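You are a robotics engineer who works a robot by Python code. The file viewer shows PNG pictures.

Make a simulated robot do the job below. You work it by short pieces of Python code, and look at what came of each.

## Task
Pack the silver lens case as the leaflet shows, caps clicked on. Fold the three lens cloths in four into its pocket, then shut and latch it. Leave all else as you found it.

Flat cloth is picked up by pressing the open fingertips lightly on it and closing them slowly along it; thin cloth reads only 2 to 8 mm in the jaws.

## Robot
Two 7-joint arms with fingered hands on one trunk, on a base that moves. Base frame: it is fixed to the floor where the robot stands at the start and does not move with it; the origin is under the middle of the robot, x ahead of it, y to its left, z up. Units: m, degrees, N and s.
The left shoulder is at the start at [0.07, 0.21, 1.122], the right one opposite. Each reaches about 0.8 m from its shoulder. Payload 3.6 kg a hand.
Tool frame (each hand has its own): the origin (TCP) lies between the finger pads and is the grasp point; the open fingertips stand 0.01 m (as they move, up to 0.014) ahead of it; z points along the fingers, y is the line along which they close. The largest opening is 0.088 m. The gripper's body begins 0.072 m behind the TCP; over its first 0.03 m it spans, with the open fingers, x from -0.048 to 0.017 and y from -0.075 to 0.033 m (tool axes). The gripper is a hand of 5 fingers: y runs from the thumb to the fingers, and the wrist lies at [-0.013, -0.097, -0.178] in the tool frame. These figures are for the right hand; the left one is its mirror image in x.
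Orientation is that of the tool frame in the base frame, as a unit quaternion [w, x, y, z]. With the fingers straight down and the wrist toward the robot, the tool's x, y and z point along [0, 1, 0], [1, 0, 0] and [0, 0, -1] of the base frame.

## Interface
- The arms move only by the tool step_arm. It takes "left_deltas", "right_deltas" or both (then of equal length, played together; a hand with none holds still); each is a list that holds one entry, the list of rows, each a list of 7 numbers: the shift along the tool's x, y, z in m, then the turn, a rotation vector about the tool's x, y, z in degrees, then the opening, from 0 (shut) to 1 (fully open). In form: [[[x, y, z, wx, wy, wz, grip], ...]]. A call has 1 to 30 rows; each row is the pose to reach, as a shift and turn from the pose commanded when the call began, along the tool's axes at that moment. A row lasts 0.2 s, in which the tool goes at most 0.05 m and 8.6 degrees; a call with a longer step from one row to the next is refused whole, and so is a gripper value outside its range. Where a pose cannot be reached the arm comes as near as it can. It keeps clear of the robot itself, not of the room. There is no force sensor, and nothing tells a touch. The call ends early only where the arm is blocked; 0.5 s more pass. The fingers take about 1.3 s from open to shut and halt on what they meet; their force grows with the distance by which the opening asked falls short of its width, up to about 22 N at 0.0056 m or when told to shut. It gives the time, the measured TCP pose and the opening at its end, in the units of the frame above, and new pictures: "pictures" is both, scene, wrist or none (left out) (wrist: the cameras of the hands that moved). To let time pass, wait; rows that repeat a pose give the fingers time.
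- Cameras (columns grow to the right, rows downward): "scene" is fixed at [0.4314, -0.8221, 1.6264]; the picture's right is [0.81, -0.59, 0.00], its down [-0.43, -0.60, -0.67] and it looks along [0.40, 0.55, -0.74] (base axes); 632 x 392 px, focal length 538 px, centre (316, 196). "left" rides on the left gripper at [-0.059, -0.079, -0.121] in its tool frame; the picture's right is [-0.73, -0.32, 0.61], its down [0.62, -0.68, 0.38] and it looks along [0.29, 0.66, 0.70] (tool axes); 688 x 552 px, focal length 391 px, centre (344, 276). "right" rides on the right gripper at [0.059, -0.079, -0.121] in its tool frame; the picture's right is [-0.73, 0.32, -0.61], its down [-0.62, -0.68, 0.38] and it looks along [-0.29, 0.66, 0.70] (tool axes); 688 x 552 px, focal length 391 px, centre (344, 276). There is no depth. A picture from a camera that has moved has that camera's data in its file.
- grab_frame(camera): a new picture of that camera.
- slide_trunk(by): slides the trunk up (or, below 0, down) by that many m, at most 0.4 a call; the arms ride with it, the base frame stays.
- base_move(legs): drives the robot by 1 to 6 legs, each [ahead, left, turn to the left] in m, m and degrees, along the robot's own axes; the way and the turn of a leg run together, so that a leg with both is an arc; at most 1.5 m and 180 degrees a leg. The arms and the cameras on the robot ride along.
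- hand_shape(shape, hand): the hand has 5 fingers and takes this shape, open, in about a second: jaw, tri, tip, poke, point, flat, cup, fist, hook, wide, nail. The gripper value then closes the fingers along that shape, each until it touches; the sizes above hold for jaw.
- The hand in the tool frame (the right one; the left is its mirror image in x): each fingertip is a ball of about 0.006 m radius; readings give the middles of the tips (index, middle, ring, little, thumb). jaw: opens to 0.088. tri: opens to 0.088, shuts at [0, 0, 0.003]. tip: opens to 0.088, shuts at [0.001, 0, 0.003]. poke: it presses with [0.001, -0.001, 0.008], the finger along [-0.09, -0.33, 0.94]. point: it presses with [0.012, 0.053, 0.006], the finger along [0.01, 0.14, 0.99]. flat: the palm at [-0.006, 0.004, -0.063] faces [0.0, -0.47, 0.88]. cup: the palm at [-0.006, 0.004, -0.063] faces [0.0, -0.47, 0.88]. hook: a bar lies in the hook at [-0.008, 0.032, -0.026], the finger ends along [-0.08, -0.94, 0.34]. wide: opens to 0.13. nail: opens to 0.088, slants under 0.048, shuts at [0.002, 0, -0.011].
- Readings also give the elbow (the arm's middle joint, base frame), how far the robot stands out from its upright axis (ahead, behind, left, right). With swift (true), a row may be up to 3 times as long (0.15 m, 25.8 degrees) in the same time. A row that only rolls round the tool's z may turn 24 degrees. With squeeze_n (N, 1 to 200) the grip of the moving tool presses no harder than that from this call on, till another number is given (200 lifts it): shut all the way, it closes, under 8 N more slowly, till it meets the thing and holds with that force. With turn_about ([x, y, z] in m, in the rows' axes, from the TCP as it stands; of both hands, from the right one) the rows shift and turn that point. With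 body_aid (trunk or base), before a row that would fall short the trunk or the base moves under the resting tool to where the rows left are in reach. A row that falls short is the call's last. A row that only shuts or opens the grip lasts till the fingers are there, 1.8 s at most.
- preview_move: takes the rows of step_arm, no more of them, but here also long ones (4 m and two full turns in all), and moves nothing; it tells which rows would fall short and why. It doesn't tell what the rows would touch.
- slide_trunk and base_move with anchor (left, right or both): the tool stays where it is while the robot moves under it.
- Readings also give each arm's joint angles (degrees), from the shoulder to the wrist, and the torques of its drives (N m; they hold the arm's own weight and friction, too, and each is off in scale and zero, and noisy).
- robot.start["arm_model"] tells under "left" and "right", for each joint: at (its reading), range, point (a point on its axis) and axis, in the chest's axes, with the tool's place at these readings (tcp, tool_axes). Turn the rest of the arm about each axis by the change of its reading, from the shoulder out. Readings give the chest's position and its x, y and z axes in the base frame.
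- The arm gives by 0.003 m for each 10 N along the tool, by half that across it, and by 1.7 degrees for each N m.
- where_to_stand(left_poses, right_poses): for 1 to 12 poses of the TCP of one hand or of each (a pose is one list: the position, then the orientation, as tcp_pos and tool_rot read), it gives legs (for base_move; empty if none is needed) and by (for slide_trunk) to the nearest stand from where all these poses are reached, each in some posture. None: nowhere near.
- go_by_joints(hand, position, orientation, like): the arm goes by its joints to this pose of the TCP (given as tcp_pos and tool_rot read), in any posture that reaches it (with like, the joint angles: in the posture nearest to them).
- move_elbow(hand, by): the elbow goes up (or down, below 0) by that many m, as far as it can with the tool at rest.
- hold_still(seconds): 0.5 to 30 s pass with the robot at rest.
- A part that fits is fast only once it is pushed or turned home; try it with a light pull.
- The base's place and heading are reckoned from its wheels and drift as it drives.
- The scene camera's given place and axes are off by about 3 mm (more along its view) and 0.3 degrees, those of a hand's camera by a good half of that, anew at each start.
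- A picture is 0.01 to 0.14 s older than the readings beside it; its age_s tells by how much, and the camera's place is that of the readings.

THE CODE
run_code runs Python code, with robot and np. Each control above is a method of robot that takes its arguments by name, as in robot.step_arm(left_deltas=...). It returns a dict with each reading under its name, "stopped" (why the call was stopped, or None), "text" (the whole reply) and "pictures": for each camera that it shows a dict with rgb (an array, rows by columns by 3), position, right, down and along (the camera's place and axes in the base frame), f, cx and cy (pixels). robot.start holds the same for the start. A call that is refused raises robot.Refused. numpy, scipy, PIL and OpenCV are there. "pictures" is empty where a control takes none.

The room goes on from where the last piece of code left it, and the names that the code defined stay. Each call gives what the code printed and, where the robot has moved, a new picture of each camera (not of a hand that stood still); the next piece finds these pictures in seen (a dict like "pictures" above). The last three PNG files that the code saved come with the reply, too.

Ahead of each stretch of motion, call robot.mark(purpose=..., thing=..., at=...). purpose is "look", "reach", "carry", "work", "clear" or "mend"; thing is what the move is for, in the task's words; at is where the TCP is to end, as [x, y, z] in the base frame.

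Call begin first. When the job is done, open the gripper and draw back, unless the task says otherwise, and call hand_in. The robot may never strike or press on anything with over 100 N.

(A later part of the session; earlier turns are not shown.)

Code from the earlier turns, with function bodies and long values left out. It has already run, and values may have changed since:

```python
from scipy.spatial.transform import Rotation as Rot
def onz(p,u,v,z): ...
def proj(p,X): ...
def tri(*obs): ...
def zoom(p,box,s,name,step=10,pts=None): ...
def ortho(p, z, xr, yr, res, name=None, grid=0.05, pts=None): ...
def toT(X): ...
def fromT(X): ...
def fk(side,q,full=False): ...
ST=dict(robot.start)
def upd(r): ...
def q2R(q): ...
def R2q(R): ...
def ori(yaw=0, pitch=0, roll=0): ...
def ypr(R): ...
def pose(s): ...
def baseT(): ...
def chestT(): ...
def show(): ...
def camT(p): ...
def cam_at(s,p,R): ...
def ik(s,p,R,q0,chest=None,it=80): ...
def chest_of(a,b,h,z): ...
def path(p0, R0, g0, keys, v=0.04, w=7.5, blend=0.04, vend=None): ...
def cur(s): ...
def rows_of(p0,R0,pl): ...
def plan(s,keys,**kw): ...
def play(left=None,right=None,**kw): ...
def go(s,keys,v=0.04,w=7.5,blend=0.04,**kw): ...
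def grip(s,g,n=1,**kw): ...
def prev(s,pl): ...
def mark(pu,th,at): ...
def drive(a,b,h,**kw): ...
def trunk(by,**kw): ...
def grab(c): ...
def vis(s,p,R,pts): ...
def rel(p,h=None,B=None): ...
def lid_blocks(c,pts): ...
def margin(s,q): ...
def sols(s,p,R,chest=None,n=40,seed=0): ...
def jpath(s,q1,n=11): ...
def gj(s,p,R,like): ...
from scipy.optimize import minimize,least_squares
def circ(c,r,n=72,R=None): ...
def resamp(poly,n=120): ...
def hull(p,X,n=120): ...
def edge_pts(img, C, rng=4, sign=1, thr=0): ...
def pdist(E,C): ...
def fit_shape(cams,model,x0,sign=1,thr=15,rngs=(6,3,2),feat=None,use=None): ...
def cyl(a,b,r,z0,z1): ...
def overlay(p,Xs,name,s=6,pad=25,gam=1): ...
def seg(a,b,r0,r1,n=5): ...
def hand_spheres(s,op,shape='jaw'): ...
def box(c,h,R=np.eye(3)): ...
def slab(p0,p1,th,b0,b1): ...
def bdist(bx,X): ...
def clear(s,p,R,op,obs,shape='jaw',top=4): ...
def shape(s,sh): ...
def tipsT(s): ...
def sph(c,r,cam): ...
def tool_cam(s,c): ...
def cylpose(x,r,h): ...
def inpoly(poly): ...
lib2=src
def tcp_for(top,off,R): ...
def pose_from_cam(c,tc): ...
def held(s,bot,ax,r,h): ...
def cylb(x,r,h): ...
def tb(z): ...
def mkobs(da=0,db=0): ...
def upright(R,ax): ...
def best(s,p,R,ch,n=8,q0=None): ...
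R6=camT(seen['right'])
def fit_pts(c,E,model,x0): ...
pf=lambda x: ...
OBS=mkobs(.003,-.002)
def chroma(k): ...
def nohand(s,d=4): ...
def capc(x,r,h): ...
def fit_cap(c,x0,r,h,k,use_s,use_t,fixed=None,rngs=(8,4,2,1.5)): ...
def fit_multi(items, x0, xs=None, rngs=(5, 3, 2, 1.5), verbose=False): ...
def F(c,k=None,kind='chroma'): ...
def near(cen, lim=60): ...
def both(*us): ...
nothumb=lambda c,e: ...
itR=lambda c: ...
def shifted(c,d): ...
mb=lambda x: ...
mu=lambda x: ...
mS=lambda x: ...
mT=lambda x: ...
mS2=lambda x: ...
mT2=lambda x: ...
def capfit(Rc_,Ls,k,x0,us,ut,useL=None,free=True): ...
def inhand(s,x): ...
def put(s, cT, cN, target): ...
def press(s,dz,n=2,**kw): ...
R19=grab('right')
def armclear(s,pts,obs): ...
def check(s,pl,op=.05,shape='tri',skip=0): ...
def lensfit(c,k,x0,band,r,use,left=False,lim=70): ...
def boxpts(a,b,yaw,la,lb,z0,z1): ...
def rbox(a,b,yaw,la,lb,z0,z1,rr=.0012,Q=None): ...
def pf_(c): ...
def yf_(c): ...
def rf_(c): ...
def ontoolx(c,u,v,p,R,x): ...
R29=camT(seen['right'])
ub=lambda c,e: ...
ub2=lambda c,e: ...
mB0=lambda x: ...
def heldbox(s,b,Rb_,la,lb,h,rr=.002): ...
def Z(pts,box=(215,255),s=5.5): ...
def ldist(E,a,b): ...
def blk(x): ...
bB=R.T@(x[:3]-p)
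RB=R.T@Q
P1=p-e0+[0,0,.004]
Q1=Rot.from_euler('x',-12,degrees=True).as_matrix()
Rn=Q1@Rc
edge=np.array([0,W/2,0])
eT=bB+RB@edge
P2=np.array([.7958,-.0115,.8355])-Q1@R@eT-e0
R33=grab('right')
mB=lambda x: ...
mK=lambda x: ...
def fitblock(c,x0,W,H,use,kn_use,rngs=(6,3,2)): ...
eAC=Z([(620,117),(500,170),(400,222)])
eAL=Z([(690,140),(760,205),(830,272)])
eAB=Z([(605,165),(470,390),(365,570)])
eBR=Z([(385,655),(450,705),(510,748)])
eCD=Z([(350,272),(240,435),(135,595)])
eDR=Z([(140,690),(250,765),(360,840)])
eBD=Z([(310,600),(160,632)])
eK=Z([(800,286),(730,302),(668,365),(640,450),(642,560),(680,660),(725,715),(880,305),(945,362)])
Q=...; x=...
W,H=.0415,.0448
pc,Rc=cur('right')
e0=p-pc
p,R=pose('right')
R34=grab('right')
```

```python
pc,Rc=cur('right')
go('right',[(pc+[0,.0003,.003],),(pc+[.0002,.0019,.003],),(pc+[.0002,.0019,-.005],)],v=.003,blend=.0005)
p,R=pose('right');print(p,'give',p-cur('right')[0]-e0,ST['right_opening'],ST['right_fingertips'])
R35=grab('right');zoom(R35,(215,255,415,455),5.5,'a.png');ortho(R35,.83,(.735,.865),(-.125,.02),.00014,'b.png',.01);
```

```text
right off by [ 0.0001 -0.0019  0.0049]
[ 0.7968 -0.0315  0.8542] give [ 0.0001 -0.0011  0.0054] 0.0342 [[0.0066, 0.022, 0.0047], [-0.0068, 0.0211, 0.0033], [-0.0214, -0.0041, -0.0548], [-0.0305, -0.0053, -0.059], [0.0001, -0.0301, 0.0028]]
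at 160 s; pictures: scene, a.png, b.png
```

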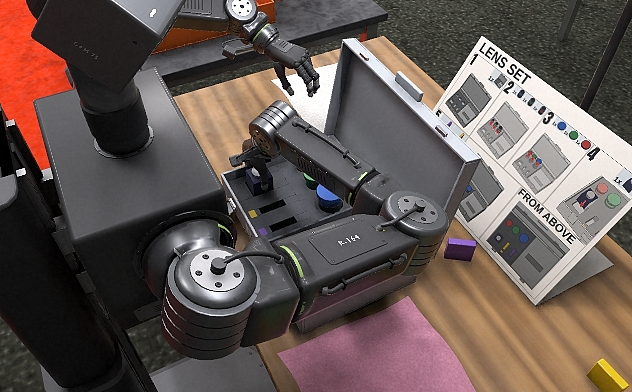

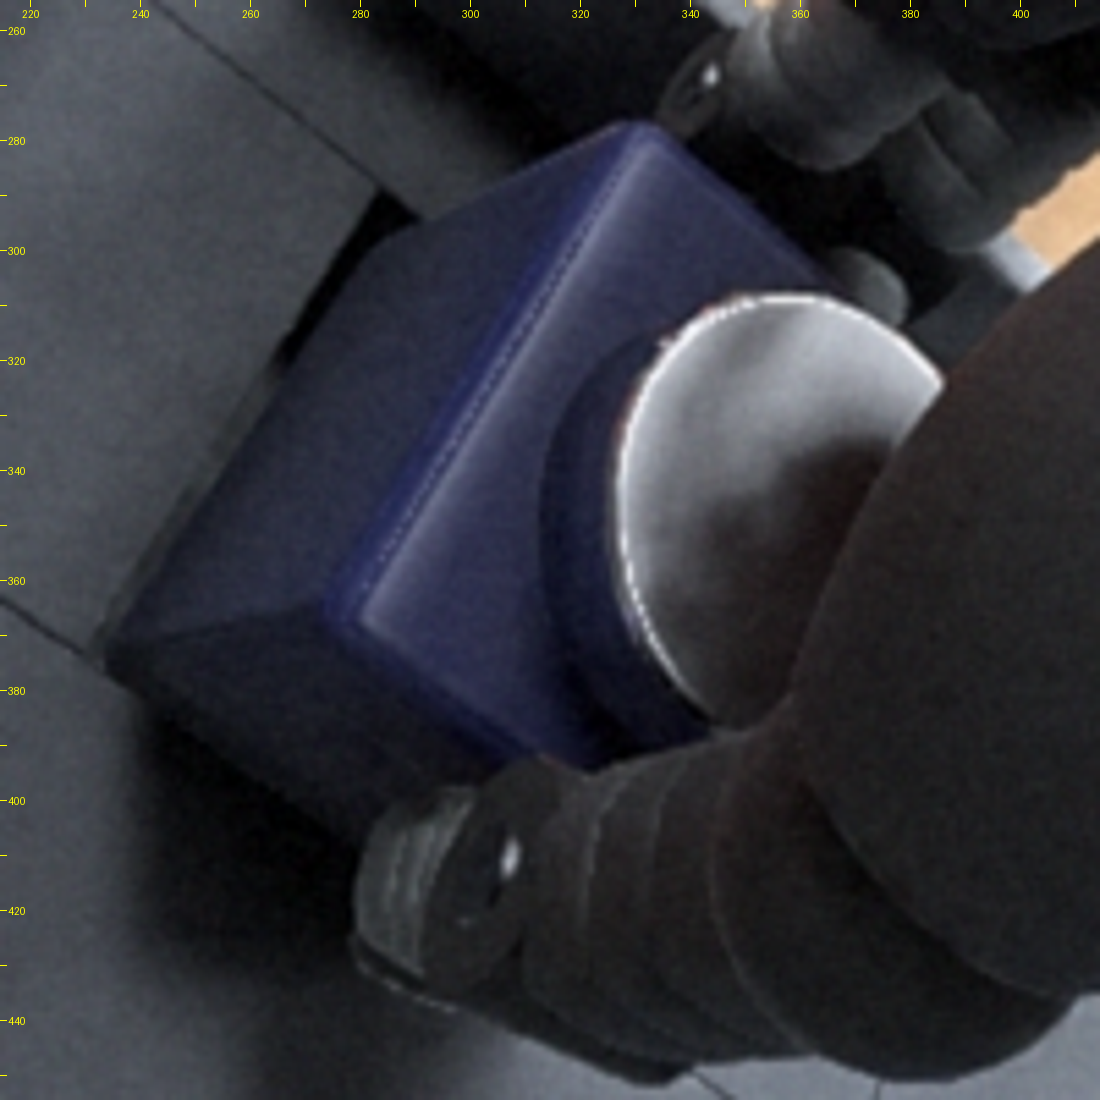

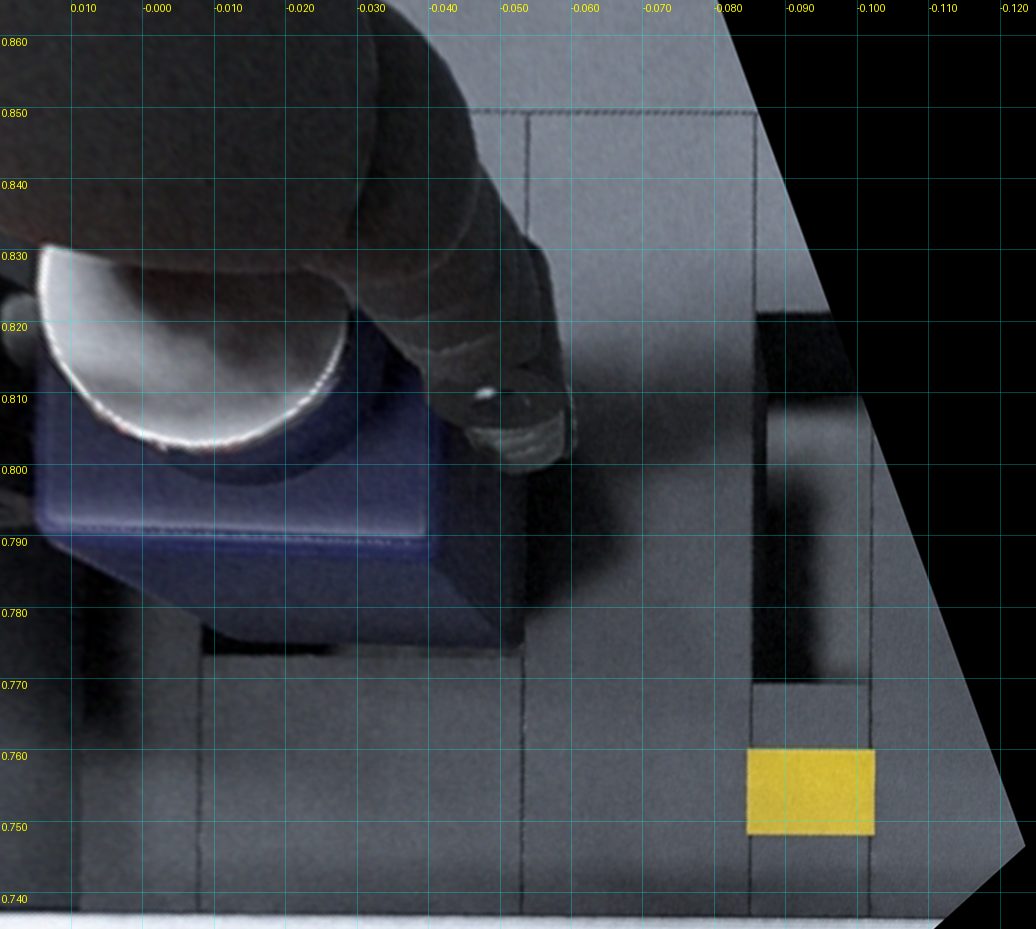

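```python
pc,Rc=cur('right');lc,LR=cur('left')
tg=np.array([[.796,-.03,.83],[.796,-.03,.89],[.796,-.14,.85],[.77,.01,.85],[.9,-.03,.85]])
c0=cam_at('left',lc,LR)['position']
RW=ori(-84,18);PW=np.array([.83,.19,.99])-RW@np.array([-.059,-.079,-.121]);print(PW,vis('left',PW,RW,tg),proj(cam_at('left',PW,RW),tg).round(0).tolist())
pl=plan('left',[(PW,RW)]);ok=check('left',pl)
# distance between the two hands
def hh(pl_,Rl,pr_,Rr_):
    A=np.concatenate(list(hand_spheres('left',.05,'tri').values()));B=np.concatenate(list(hand_spheres('right',.05,'tri').values()))
    a=A[:,:3]@Rl.T+pl_;b=B[:,:3]@Rr_.T+pr_;return (np.linalg.norm(a[:,None]-b[None],axis=2)-A[:,3:4]-B[:,3][None]).min()
print(hh(PW,RW,pc,Rc))
```

```text
[0.9004 0.0843 0.8993] [ True  True  True  True  True] [[549.0, 182.0], [500.0, 106.0], [476.0, 111.0], [620.0, 151.0], [395.0, 260.0]]
every row is in reach | hand (0.0512, 'fingers', 'lidL') | arm (0.188, 'table') | margin 14.8 end q [ 116.   88. -132.  107.  144.  -61.  -89.] elbow [0.62 0.3  1.12]
0.06365819373234553
at 160 s; pictures: scene
```

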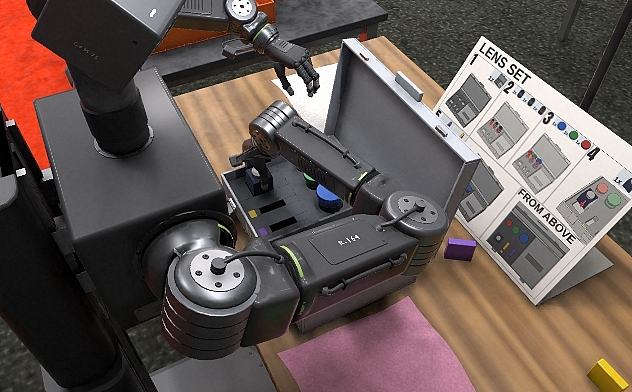

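```python
PW=PW+[0,.012,0]
mark('mend','block with the silver knob',pc+[0,0,.0045])
play(left=plan('left',[(PW,RW)]),right=plan('right',[(pc+[0,0,.0045],)]));show()
p,R=pose('right');print('give',p-cur('right')[0]-e0,ST['right_fingertips'])
L29=grab('left');zoom(L29,(430,40,660,240),5,'a.png')
R36=grab('right');ortho(R36,.83,(.735,.865),(-.125,.02),.00014,'b.png',.01);
```

```text
left [0.9011 0.097  0.899 ] ypr [-84.1  18.    0. ] open 0.0438 tri q [114.4, 89.5, -129.9, 105.4, 144.0, -63.3, -90.1] elb [0.619 0.296 1.116]
right [ 0.797  -0.0315  0.8546] ypr [89.6 -5.4 -0.1] open 0.0339 tri q [72.8, -1.4, -92.3, 108.6, 61.3, -64.2, 22.3] elb [ 0.879 -0.395  1.031]
base [ 0.5212 -0.2196 -0.05  ] chest z 1.1228 t 161.9 stopped None
give [ 0.0003 -0.0011  0.0013] [[0.0066, 0.022, 0.0047], [-0.0068, 0.0211, 0.0033], [-0.0214, -0.0041, -0.0548], [-0.0305, -0.0053, -0.059], [0.0001, -0.0301, 0.0028]]
at 162 s; pictures: scene, left, a.png, b.png
```

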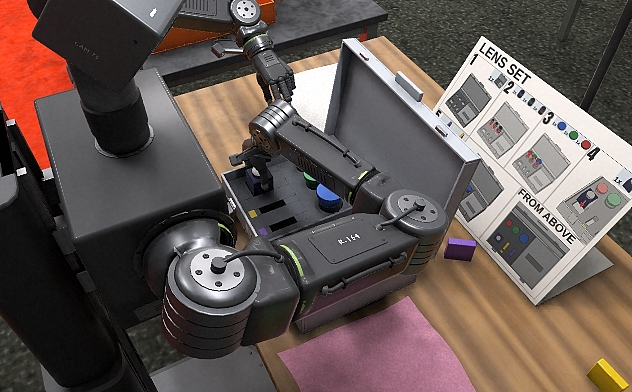

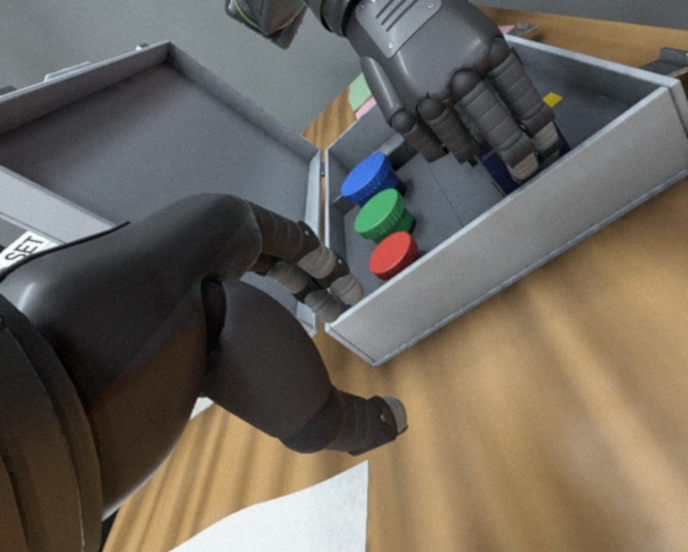

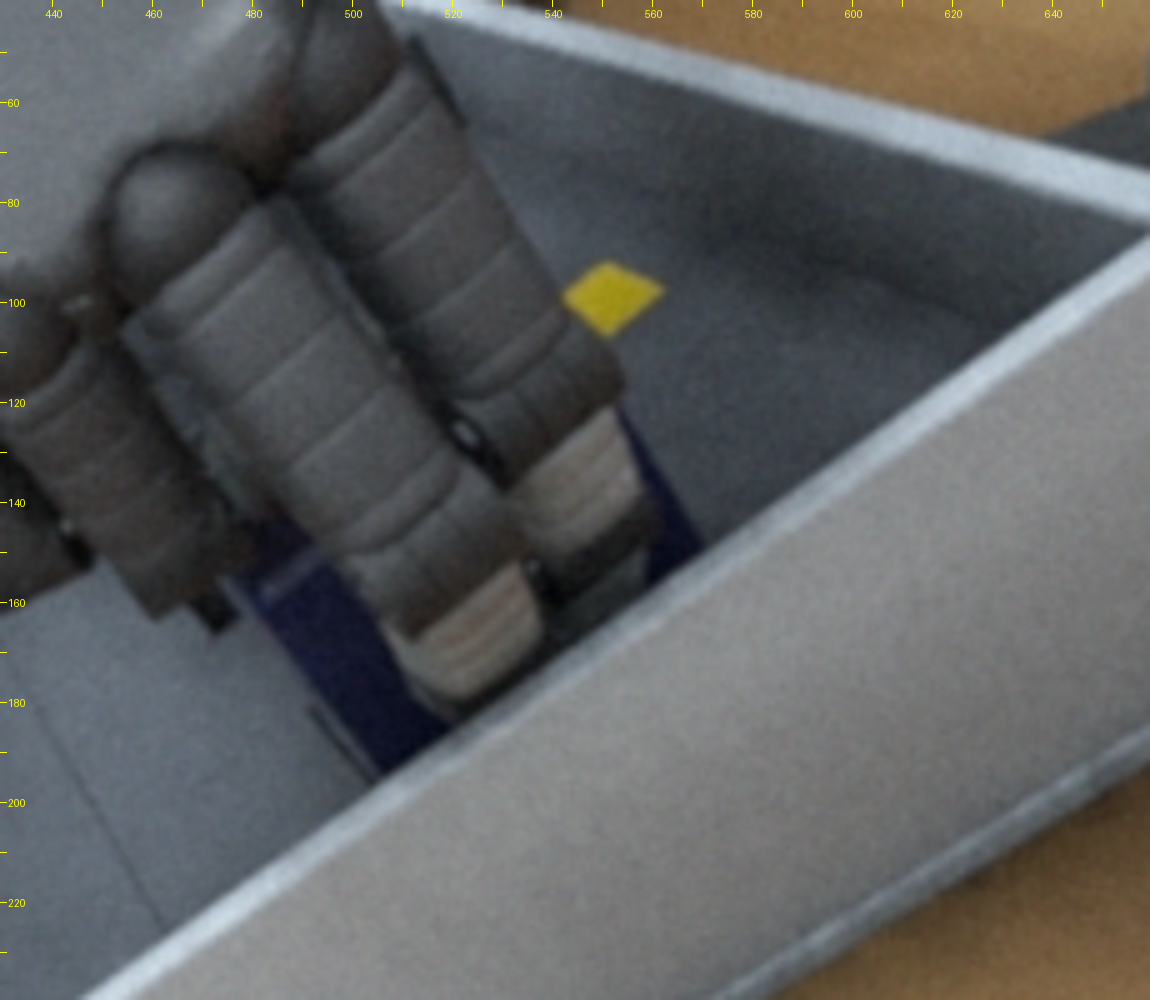

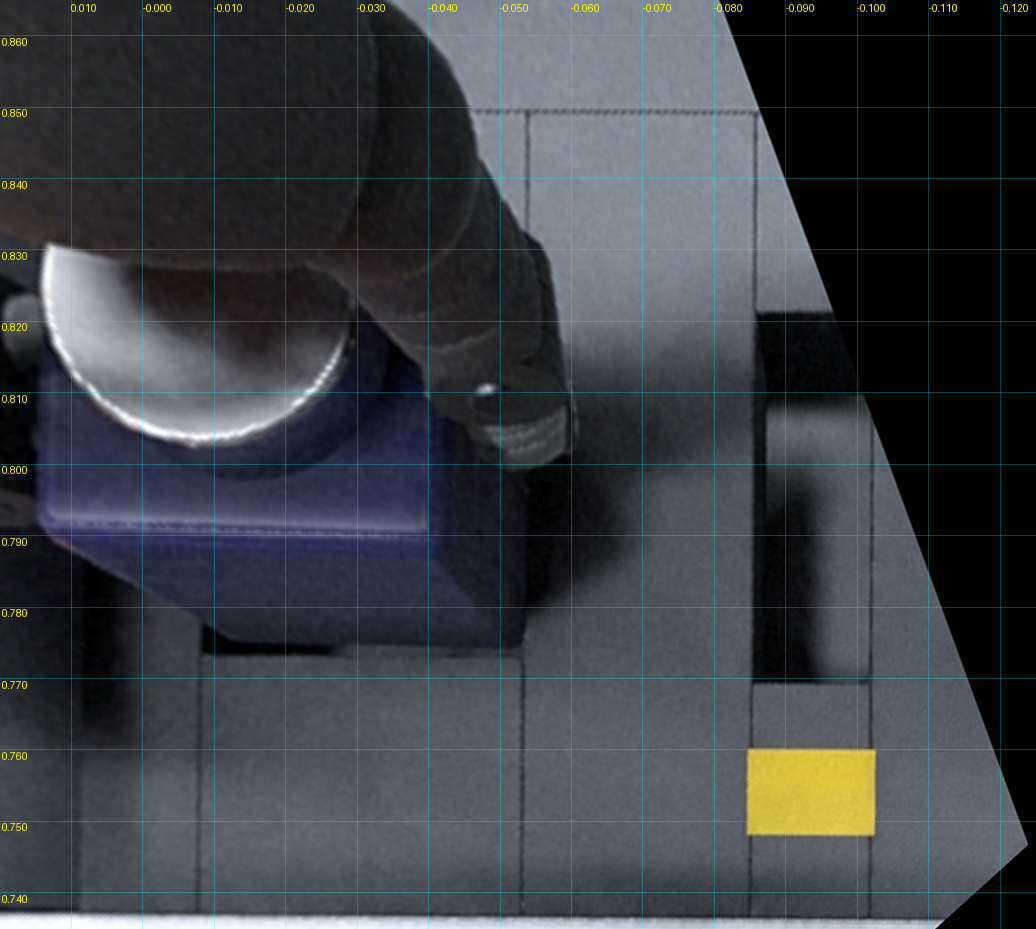

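```python
pc,Rc=cur('right')
play(right=[(pc+[0,-.001,.0005],Rc,.46),(pc+[0,-.002,.001],Rc,.52),(pc+[0,-.002,.001],Rc,.52),(pc+[0,-.002,.001],Rc,.52)])
p,R=pose('right');print('give',p-cur('right')[0]-e0,ST['right_opening'],ST['right_fingertips'])
L30=grab('left');zoom(L30,(430,40,660,240),5,'a.png')
R37=grab('right');zoom(R37,(215,255,415,455),5.5,'b.png')
```

```text
give [ 0.0001 -0.0015  0.0003] 0.0458 [[0.0069, 0.0266, 0.004], [-0.0064, 0.0235, 0.0038], [-0.0214, -0.0041, -0.0548], [-0.0305, -0.0053, -0.059], [-0.0003, -0.0334, 0.0018]]
at 163 s; pictures: scene, right, a.png, b.png
```

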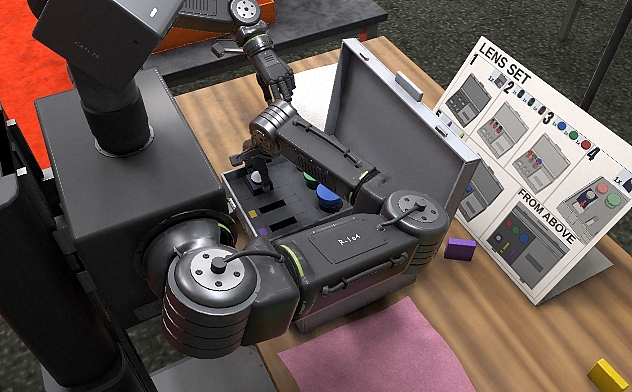

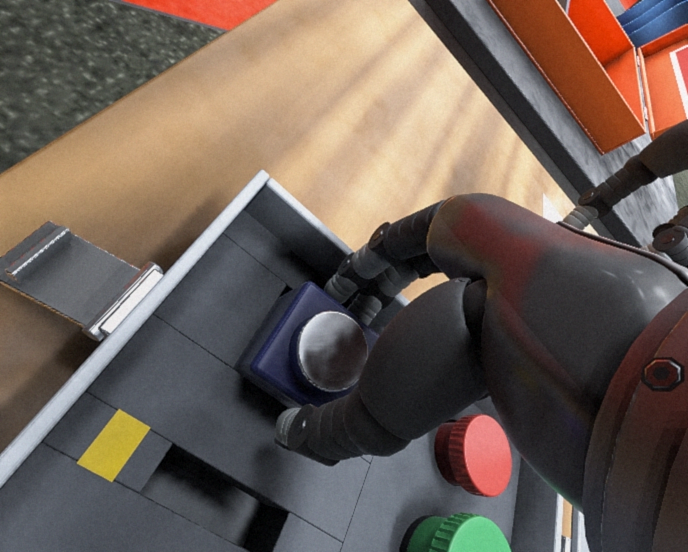

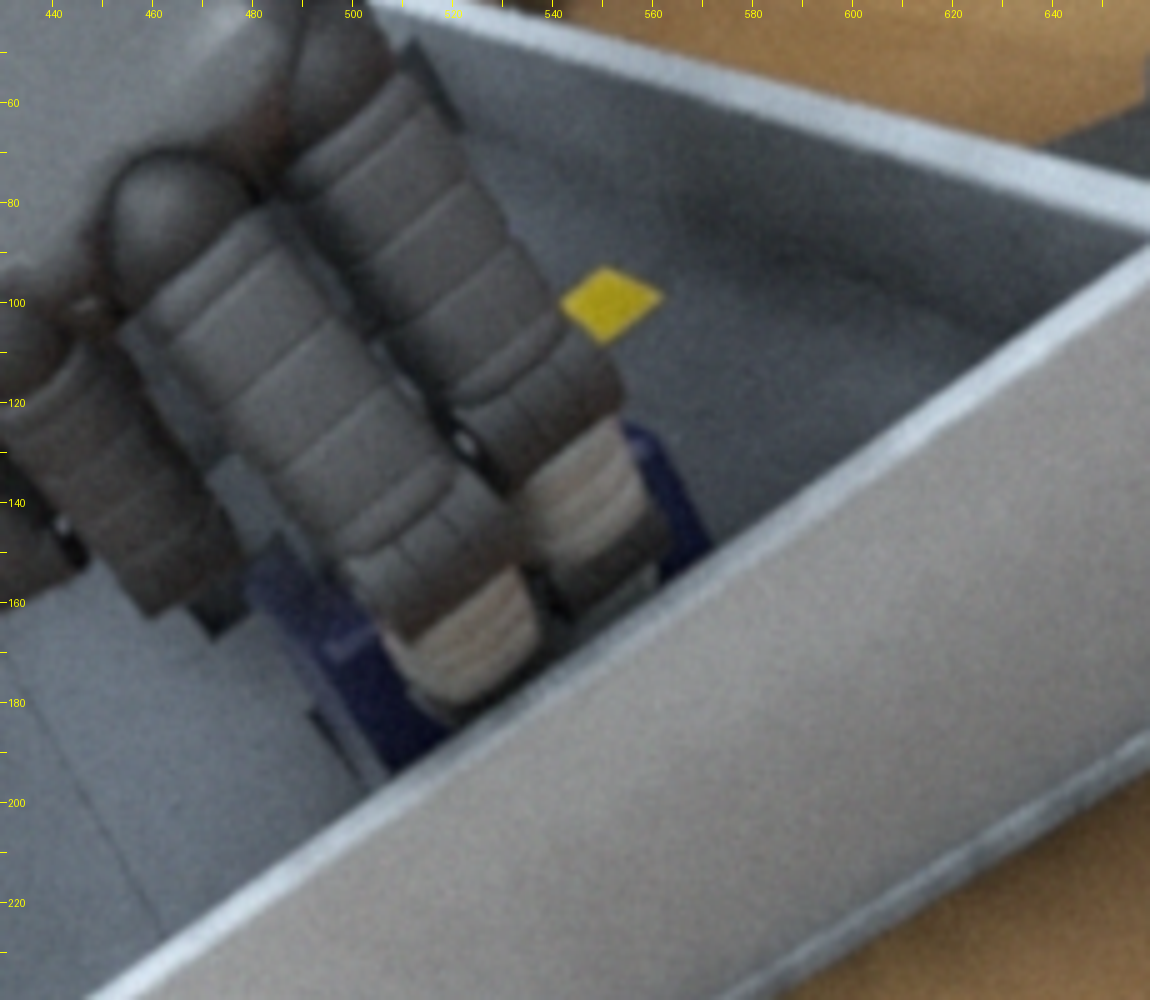

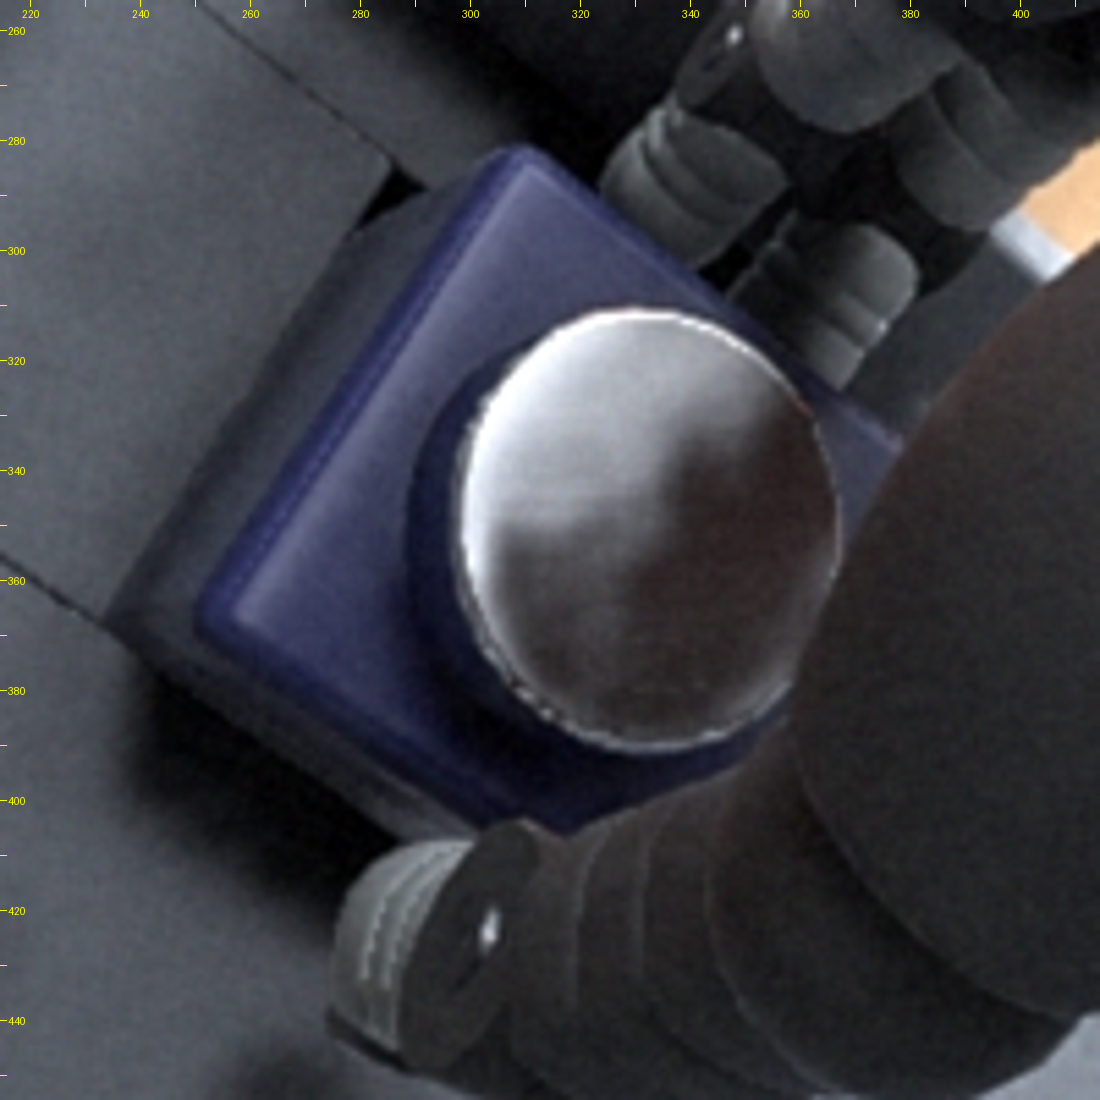

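```python
src=lib2.replace("f+=seg((x,y,z),mid,.0065,.009)+","f+=(seg((x,y,z),(x,y+.013,z-.009),.0065,.007,3)+seg((x,y+.013,z-.009),(x,y+.022,z-.028),.007,.008,3) if i==1 else [])+seg((x,y,z),mid,.0065,.009)+")
lib2=src;open('lib2.py','w').write(src);exec(lib2)
OBS=mkobs(.003,-.002)
res=[]
for pit in (0,6,12):
  for roll in (0,-10,-18,-26):
    R_=ori(53.4,pit,roll);p_=np.array([1.061,-.35,.84])-R_[:,2]*.003
    c=clear('right',p_,R_,.035,OBS,'tri',3);res.append((c[0][0],pit,roll,c,best('right',p_,R_,None,q0=[90,60,-100,100,80,-40,0])[::3]))
for r in sorted(res)[::-1]: print(r)
print(ori(53.4,0,-18)[:,2])
```

```text
(0.0187, 12, 0, [(0.0187, 'palm', 'lidP'), (0.019, 'palm', 'lidR'), (0.0254, 'wrist', 'lidP')], (43.3, 0.0))
(0.0174, 6, 0, [(0.0174, 'palm', 'lidP'), (0.0176, 'palm', 'lidR'), (0.0197, 'wrist', 'lidP')], (44.7, 0.0))
(0.0115, 0, 0, [(0.0115, 'cam', 'lidR'), (0.0154, 'wrist', 'lidP'), (0.0155, 'palm', 'lidP')], (42.5, 0.0))
(0.0008, 12, -10, [(0.0008, 'palm', 'lidP'), (0.001, 'palm', 'lidR'), (0.0102, 'wrist', 'lidP')], (36.7, 0.0))
(-0.0011, 6, -10, [(-0.0011, 'palm', 'lidP'), (-0.001, 'palm', 'lidR'), (0.0029, 'wrist', 'lidP')], (38.1, 0.0))
(-0.0039, 0, -10, [(-0.0039, 'palm', 'lidP'), (-0.0036, 'palm', 'lidR'), (-0.0031, 'wrist', 'lidP')], (40.2, 0.0))
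(-0.013, 12, -18, [(-0.013, 'palm', 'lidP'), (-0.0128, 'palm', 'lidR'), (0.0002, 'wrist', 'lidP')], (32.3, 0.0))
(-0.0132, 6, -18, [(-0.0132, 'palm', 'lidP'), (-0.0132, 'palm', 'lidR'), (-0.0083, 'wrist', 'lidP')], (33.7, 0.0))
(-0.0184, 0, -18, [(-0.0184, 'palm', 'lidP'), (-0.018, 'palm', 'lidR'), (-0.0165, 'wrist', 'lidP')], (35.6, 0.0001))
(-0.0226, 6, -26, [(-0.0226, 'palm', 'lidR'), (-0.0201, 'palm', 'lidP'), (-0.0176, 'wrist', 'lidR')], (30.1, 0.0))
(-0.0234, 12, -26, [(-0.0234, 'palm', 'lidR'), (-0.0228, 'palm', 'lidP'), (-0.0095, 'wrist', 'lidR')], (28.9, 0.0001))
(-0.0262, 0, -26, [(-0.0262, 'wrist', 'lidR'), (-0.0261, 'wrist', 'lidP'), (-0.0219, 'palm', 'lidR')], (31.9, 0.0001))
[ 0.2481 -0.1842 -0.9511]
at 163 s; pictures: none, as the robot has not moved
```

```python
res=[]
for pit in (0,5):
  for roll in (0,8,14,20):
    R_=ori(53.4,pit,roll);p_=np.array([1.061,-.35,.84])-R_[:,2]*.003
    c=clear('right',p_,R_,.035,OBS,'tri',3);res.append((c[0][0],pit,roll,c,best('right',p_,R_,None,q0=[90,60,-100,100,80,-40,0])[::3]))
for r in sorted(res)[::-1]: print(r)
pc,Rc=cur('right')
Rp=ori(53.4,0,12);pp=np.array([1.061,-.35,.8425]);pre=pp+[.004,-.012,.04]
pr=plan('right',[(pc+[0,-.001,.035],Rc,.52),([.84,-.2,.905],ori(85,0),.45),([.895,-.42,.90],ori(66,0,4),.4),([1.02,-.45,.895],Rp,.4),(pre,Rp,.4)],blend=.05)
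check('right',pr+[(pp,Rp,.4)],op=.035,skip=3)
```

```text
(0.0313, 5, 14, [(0.0313, 'cam', 'lidR'), (0.0315, 'thumb', 'table'), (0.0334, 'fingers', 'table')], (40.9, 0.0))
(0.0291, 5, 20, [(0.0291, 'fingers', 'leaflet'), (0.0315, 'thumb', 'table'), (0.0325, 'fingers', 'table')], (36.2, 0.0001))
(0.0265, 5, 8, [(0.0265, 'cam', 'lidR'), (0.0315, 'thumb', 'table'), (0.0325, 'palm', 'lidP')], (44.9, 0.0))
(0.0265, 0, 20, [(0.0265, 'fingers', 'leaflet'), (0.0277, 'cam', 'lidR'), (0.0304, 'fingers', 'table')], (32.7, 0.0))
(0.0201, 0, 14, [(0.0201, 'cam', 'lidR'), (0.0274, 'cam', 'lidP'), (0.0313, 'fingers', 'table')], (36.9, 0.0))
(0.0169, 5, 0, [(0.0169, 'palm', 'lidP'), (0.0171, 'palm', 'lidR'), (0.0189, 'wrist', 'lidP')], (45.0, 0.0))
(0.0151, 0, 8, [(0.0151, 'cam', 'lidR'), (0.026, 'cam', 'lidP'), (0.0306, 'wrist', 'lidP')], (40.0, 0.0))
(0.0115, 0, 0, [(0.0115, 'cam', 'lidR'), (0.0154, 'wrist', 'lidP'), (0.0155, 'palm', 'lidP')], (42.5, 0.0))
every row is in reach | hand (0.0185, 'cam', 'lidR') | arm (0.05, 'lidR') | margin 7.9 end q [ 71.  46. -82.  88.  99. -50. -16.] elbow [ 0.81 -0.63  1.05]
at 163 s; pictures: scene
```

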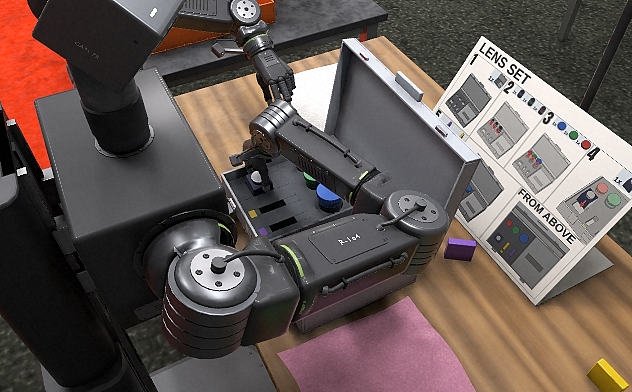

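```python
Rp=ori(53.4,3,12);pp=np.array([1.061,-.35,.8395])-Rp[:,2]*.003;pre=pp+[.004,-.010,.04]
pr=plan('right',[(pc+[0,-.001,.035],Rc,.52),([.84,-.2,.905],ori(85,0),.45),([.895,-.42,.90],ori(66,0,4),.4),([1.02,-.45,.895],Rp,.4),(pre,Rp,.4)],blend=.05)
if check('right',pr+[(pp,Rp,.4)],op=.035,skip=3):
    mark('reach','purple filter',pp)
    play(right=pr);show()
    L31=grab('left');zoom(L31,(430,40,660,240),5,'a.png')
```

```text
every row is in reach | hand (0.0255, 'cam', 'lidR') | arm (0.05, 'lidR') | margin 7.9 end q [ 70.  47. -82.  89. 100. -47. -19.] elbow [ 0.8  -0.63  1.05]
left [0.9007 0.0972 0.8992] ypr [-83.9  18.   -0.1] open 0.0438 tri q [114.5, 89.8, -129.7, 105.5, 143.7, -63.5, -89.7] elb [0.618 0.296 1.115]
right [ 1.066  -0.3615  0.8823] ypr [53.6  3.  11.8] open 0.0365 tri q [73.8, 49.1, -79.8, 91.0, 101.8, -51.8, -17.2] elb [ 0.802 -0.646  1.065]
base [ 0.5212 -0.2196 -0.05  ] chest z 1.1224 t 167.5 stopped None
at 168 s; pictures: scene, right, a.png
```

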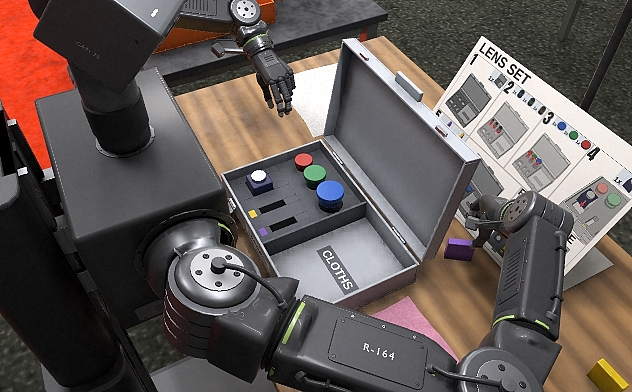

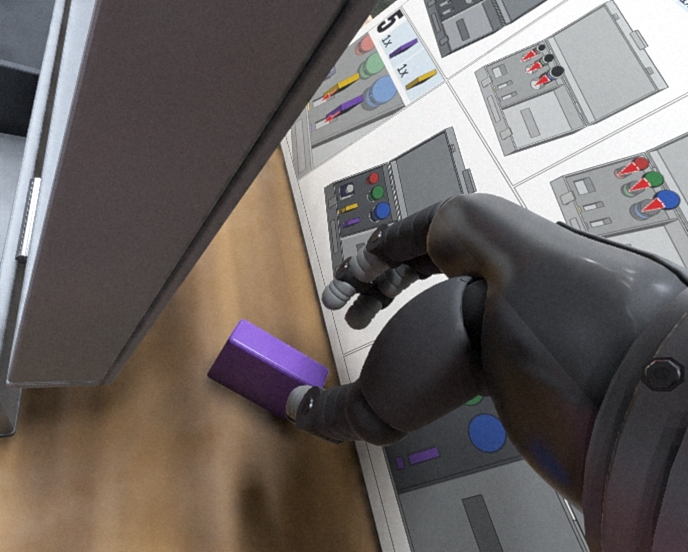

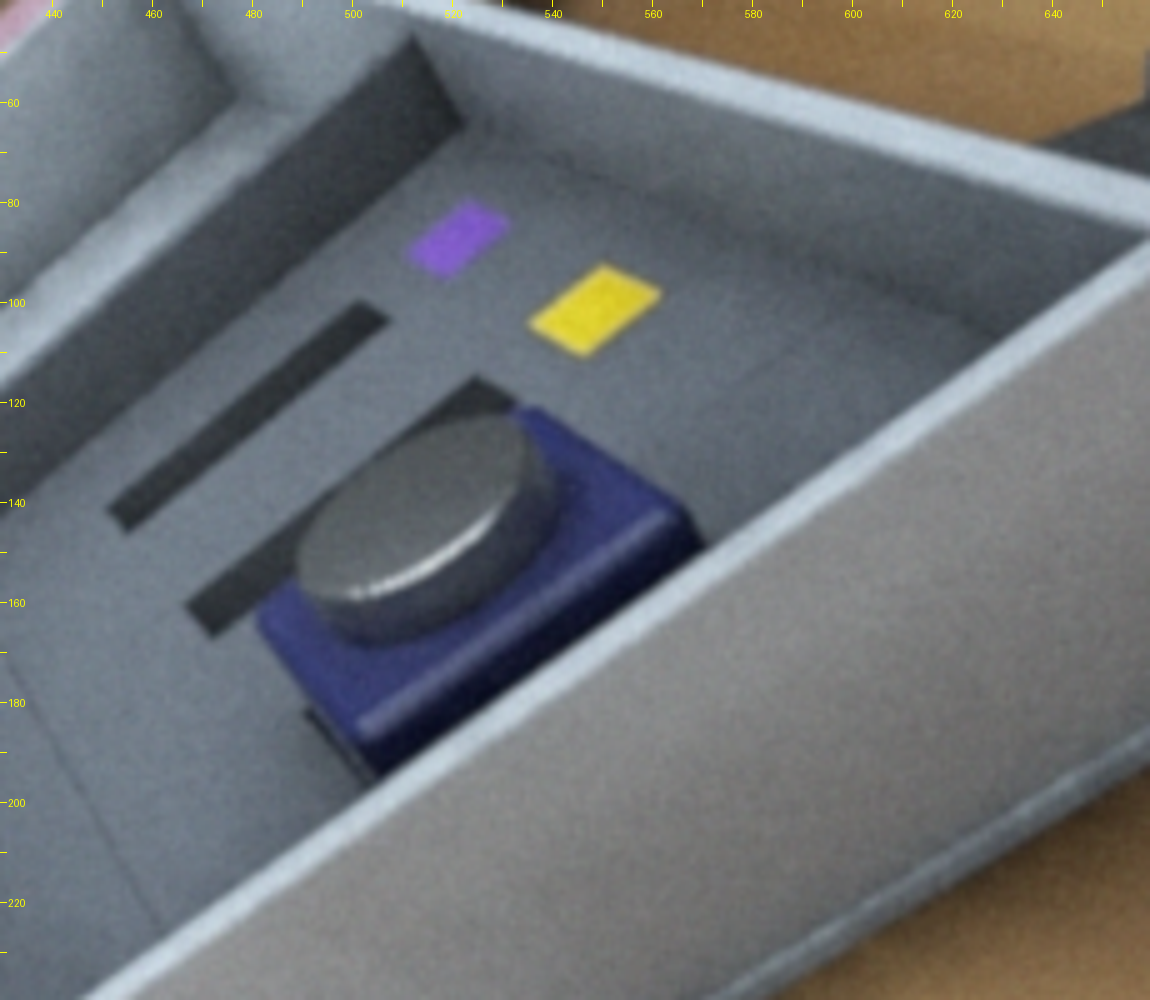

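```python
def Zm(pts,box,s): return np.array(pts,float)/s+box-.5
pts=Zm([(360,300),(107,510),(477,374),(185,605)],(430,40),5);q=np.array([onz(L31,*u,.83) for u in pts]);print('slot corners by the left camera',q)
dL=np.array([.7693,-.1518,.83])-q[0];print(dL, np.array([.7693,-.102,.83])-q[2]);L31s=shifted(L31,dL)
pts=Zm([(530,405),(255,612),(690,505),(360,740)],(430,40),5);print('block top corners',[onz(L31s,*u,.8505) for u in pts])
R38=camT(seen['right'])
mB=lambda x:rbox(x[0],x[1],x[2],x[3],x[4],.8,x[5],.0012)
xP,e,n=fit_multi([(R38,pf_(R38),1,8,mB,lambda c,e:~((e[:,0]>282)&(e[:,1]>380)))],[1.061,-.35,np.radians(-36.6),.0482,.0126,.8468],xs=[1e-3,1e-3,.03,1e-3,1e-3,1e-3],rngs=(10,6,3,2));print('purple',xP,np.degrees(xP[2]),e,n)
overlay(R38,[mB(xP),boxpts(*xP[:5],xP[5],xP[5])],'b.png')
```

```text
slot corners by the left camera [[ 0.7704 -0.1557  0.83  ]
 [ 0.8228 -0.1552  0.83  ]
 [ 0.7705 -0.1064  0.83  ]
 [ 0.8229 -0.1062  0.83  ]]
[-0.0011  0.0039  0.    ] [-0.0012  0.0044  0.    ]
block top corners [array([ 0.7769, -0.0471,  0.8505]), array([ 0.8166, -0.0484,  0.8505]), array([ 0.7769, -0.0066,  0.8505]), array([ 0.8175, -0.0076,  0.8505])]
purple [ 1.0582 -0.3491 -0.636   0.0462  0.0076  0.8565] -36.44296696018398 0.22 [131]
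b.png box [182, 291, 354, 441] scale 6
at 168 s; pictures: b.png
```

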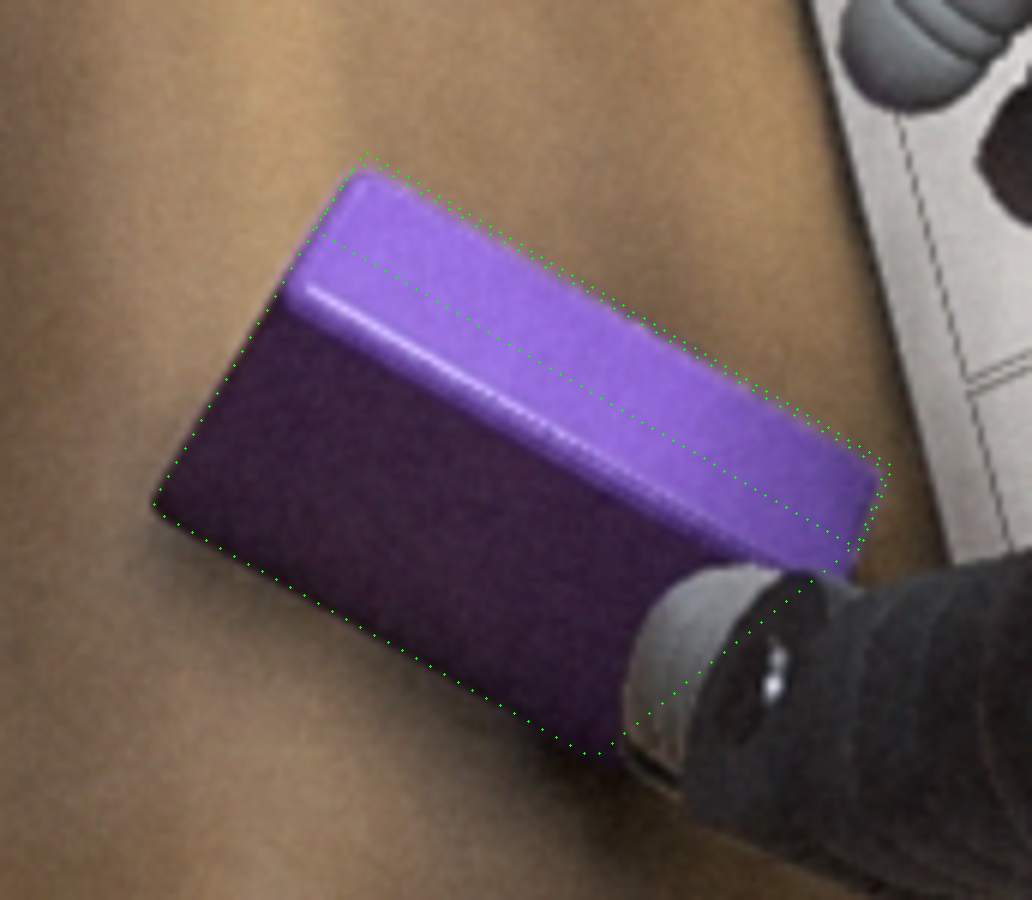

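```python
FL,FW,FH=.0484,.0125,.0465
mF=lambda x:rbox(x[0],x[1],x[2],FL,FW,.8,.8+FH,.0014)
xP,e,n=fit_multi([(R38,pf_(R38),1,8,mF,lambda c,e:~((e[:,0]>282)&(e[:,1]>380)))],[1.060,-.348,np.radians(-36.5)],xs=[1e-3,1e-3,.03],rngs=(8,4,2));print('purple',xP,np.degrees(xP[2]),e,n)
overlay(R38,[mF(xP),boxpts(*xP[:3],FL,FW,.8+FH,.8+FH)],'b.png')
p,R=pose('right');e0=p-cur('right')[0]
Rp=ori(90+np.degrees(xP[2]),3,12);pp=np.array([xP[0],xP[1],.839])-Rp@np.array([0,.0012,.003])-e0
go('right',[(pp+[0,0,.02],Rp,.36),(pp,Rp,.32)],v=.016,blend=.008)
grip('right',0,squeeze_n=12);show();print(ST['right_fingertips'])
R39=grab('right');p39,R39r=pose('right');zoom(R39,(220,260,400,440),5.5,'a.png')
```

```text
purple [ 1.0613 -0.3466 -0.6317] -36.19563746171717 0.15 [86]
b.png box [183, 291, 354, 440] scale 6
left [0.9008 0.0972 0.8992] ypr [-83.9  18.   -0.2] open 0.0438 tri q [114.5, 89.8, -129.7, 105.5, 143.8, -63.5, -89.8] elb [0.618 0.296 1.115]
right [ 1.061  -0.3484  0.8414] ypr [53.6  3.  11.7] open 0.0084 tri q [69.5, 47.2, -81.0, 90.3, 98.6, -47.4, -17.2] elb [ 0.803 -0.637  1.046]
base [ 0.5212 -0.2196 -0.05  ] chest z 1.1224 t 170.4 stopped None
[[0.007, 0.0105, 0.0045], [-0.0081, 0.0094, 0.002], [-0.021, -0.0061, -0.0486], [-0.0296, -0.0067, -0.0544], [-0.0002, -0.0123, 0.0026]]
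at 170 s; pictures: scene, right, b.png, a.png
```

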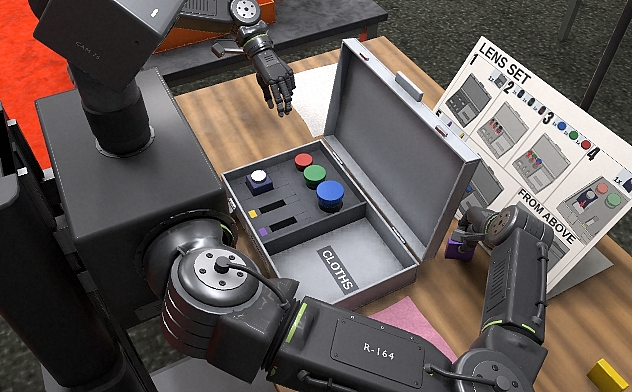

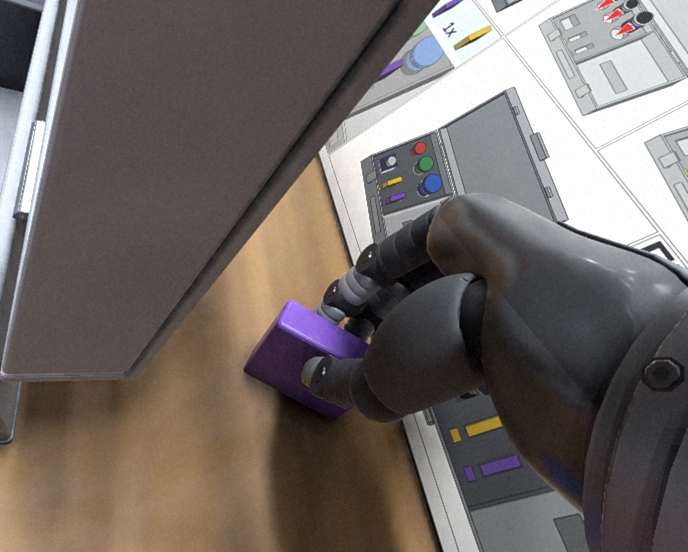

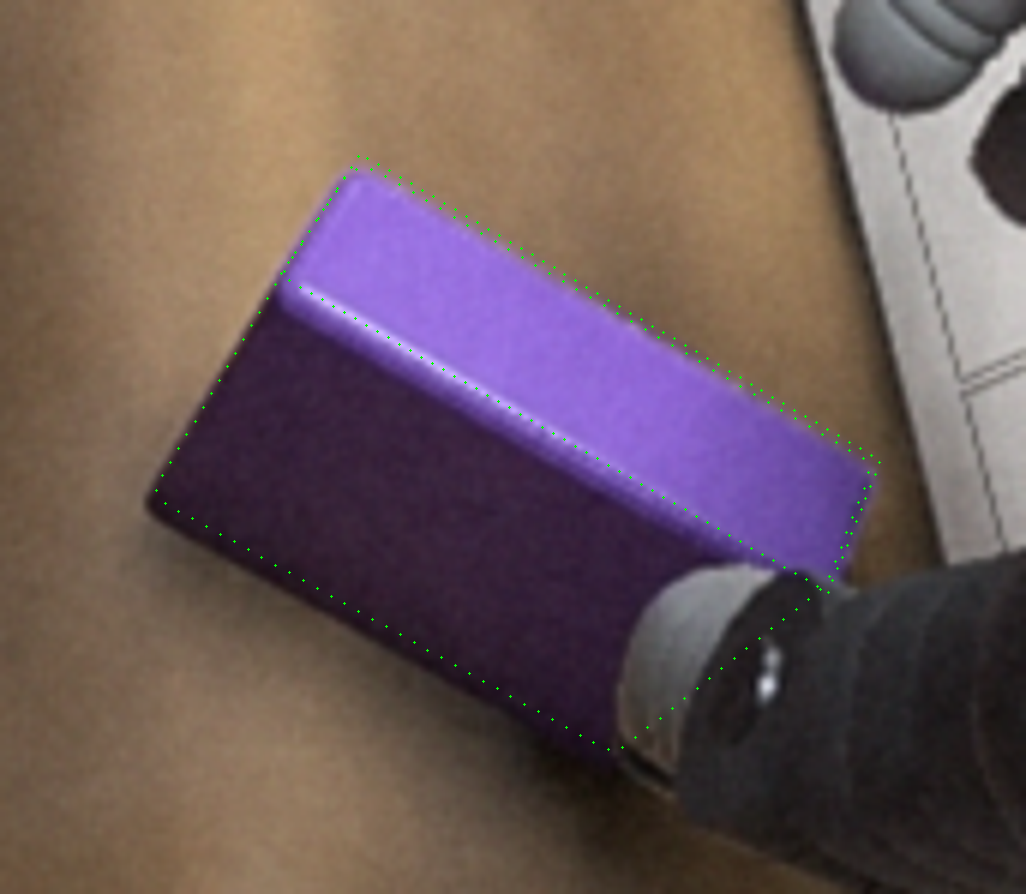

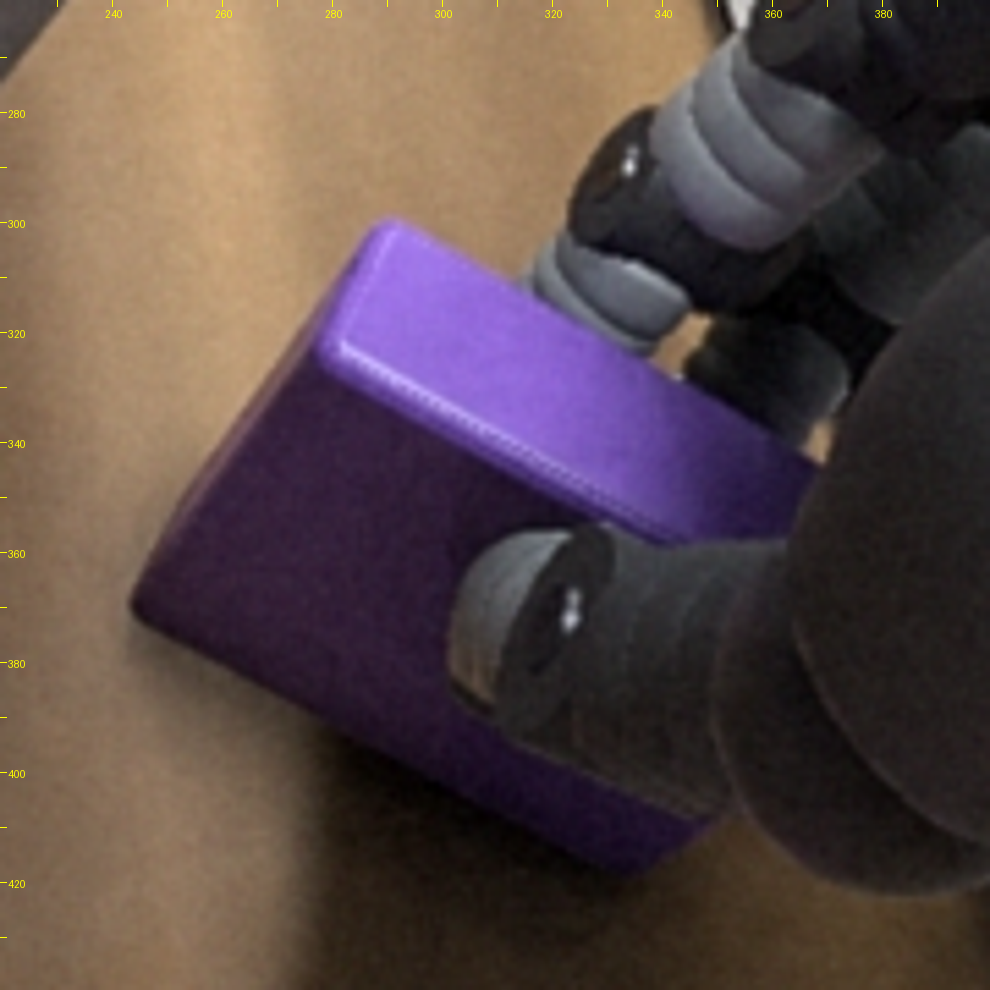

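```python
pc,Rc=cur('right')
Rk=ori(89.6,3,12);pk=np.array([.797,-.1445,.884])
pr=plan('right',[(pc+[.002,-.005,.025],),([1.02,-.45,.895],Rc),([.90,-.43,.912],ori(68,3,12)),([.83,-.25,.912],ori(86,3,12)),(pk+[0,-.005,.022],Rk),(pk,Rk)],blend=.04)
if check('right',pr+[(pk-[0,0,.036],Rk,0)],op=.015,skip=1):
    mark('carry','purple filter',pk-[0,0,.036])
    play(right=pr);show()
    R40=grab('right');L32=grab('left')
    zoom(L32,(400,20,600,200),5,'a.png');zoom(R40,(200,260,400,460),5,'b.png');ortho(R40,.83,(.735,.865),(-.2,-.06),.00014,'c.png',.01)
```

```text
every row is in reach | hand (0.0074, 'fingers', 'foam') | arm (0.062, 'lidP') | margin 12.0 end q [ 68.  27. -90. 124.  74. -51.   8.] elbow [ 0.85 -0.54  1.01]
left [0.9007 0.0972 0.8992] ypr [-83.9  17.9  -0.1] open 0.0438 tri q [114.6, 89.7, -129.7, 105.6, 143.7, -63.4, -89.7] elb [0.618 0.296 1.115]
right [ 0.7967 -0.1451  0.8835] ypr [89.6  3.2 12. ] open 0.0084 tri q [71.5, 26.8, -87.4, 126.7, 77.6, -53.6, 11.4] elb [ 0.859 -0.544  1.033]
base [ 0.5212 -0.2196 -0.05  ] chest z 1.1223 t 174.2 stopped None
at 174 s; pictures: scene, right, a.png, b.png, c.png
```

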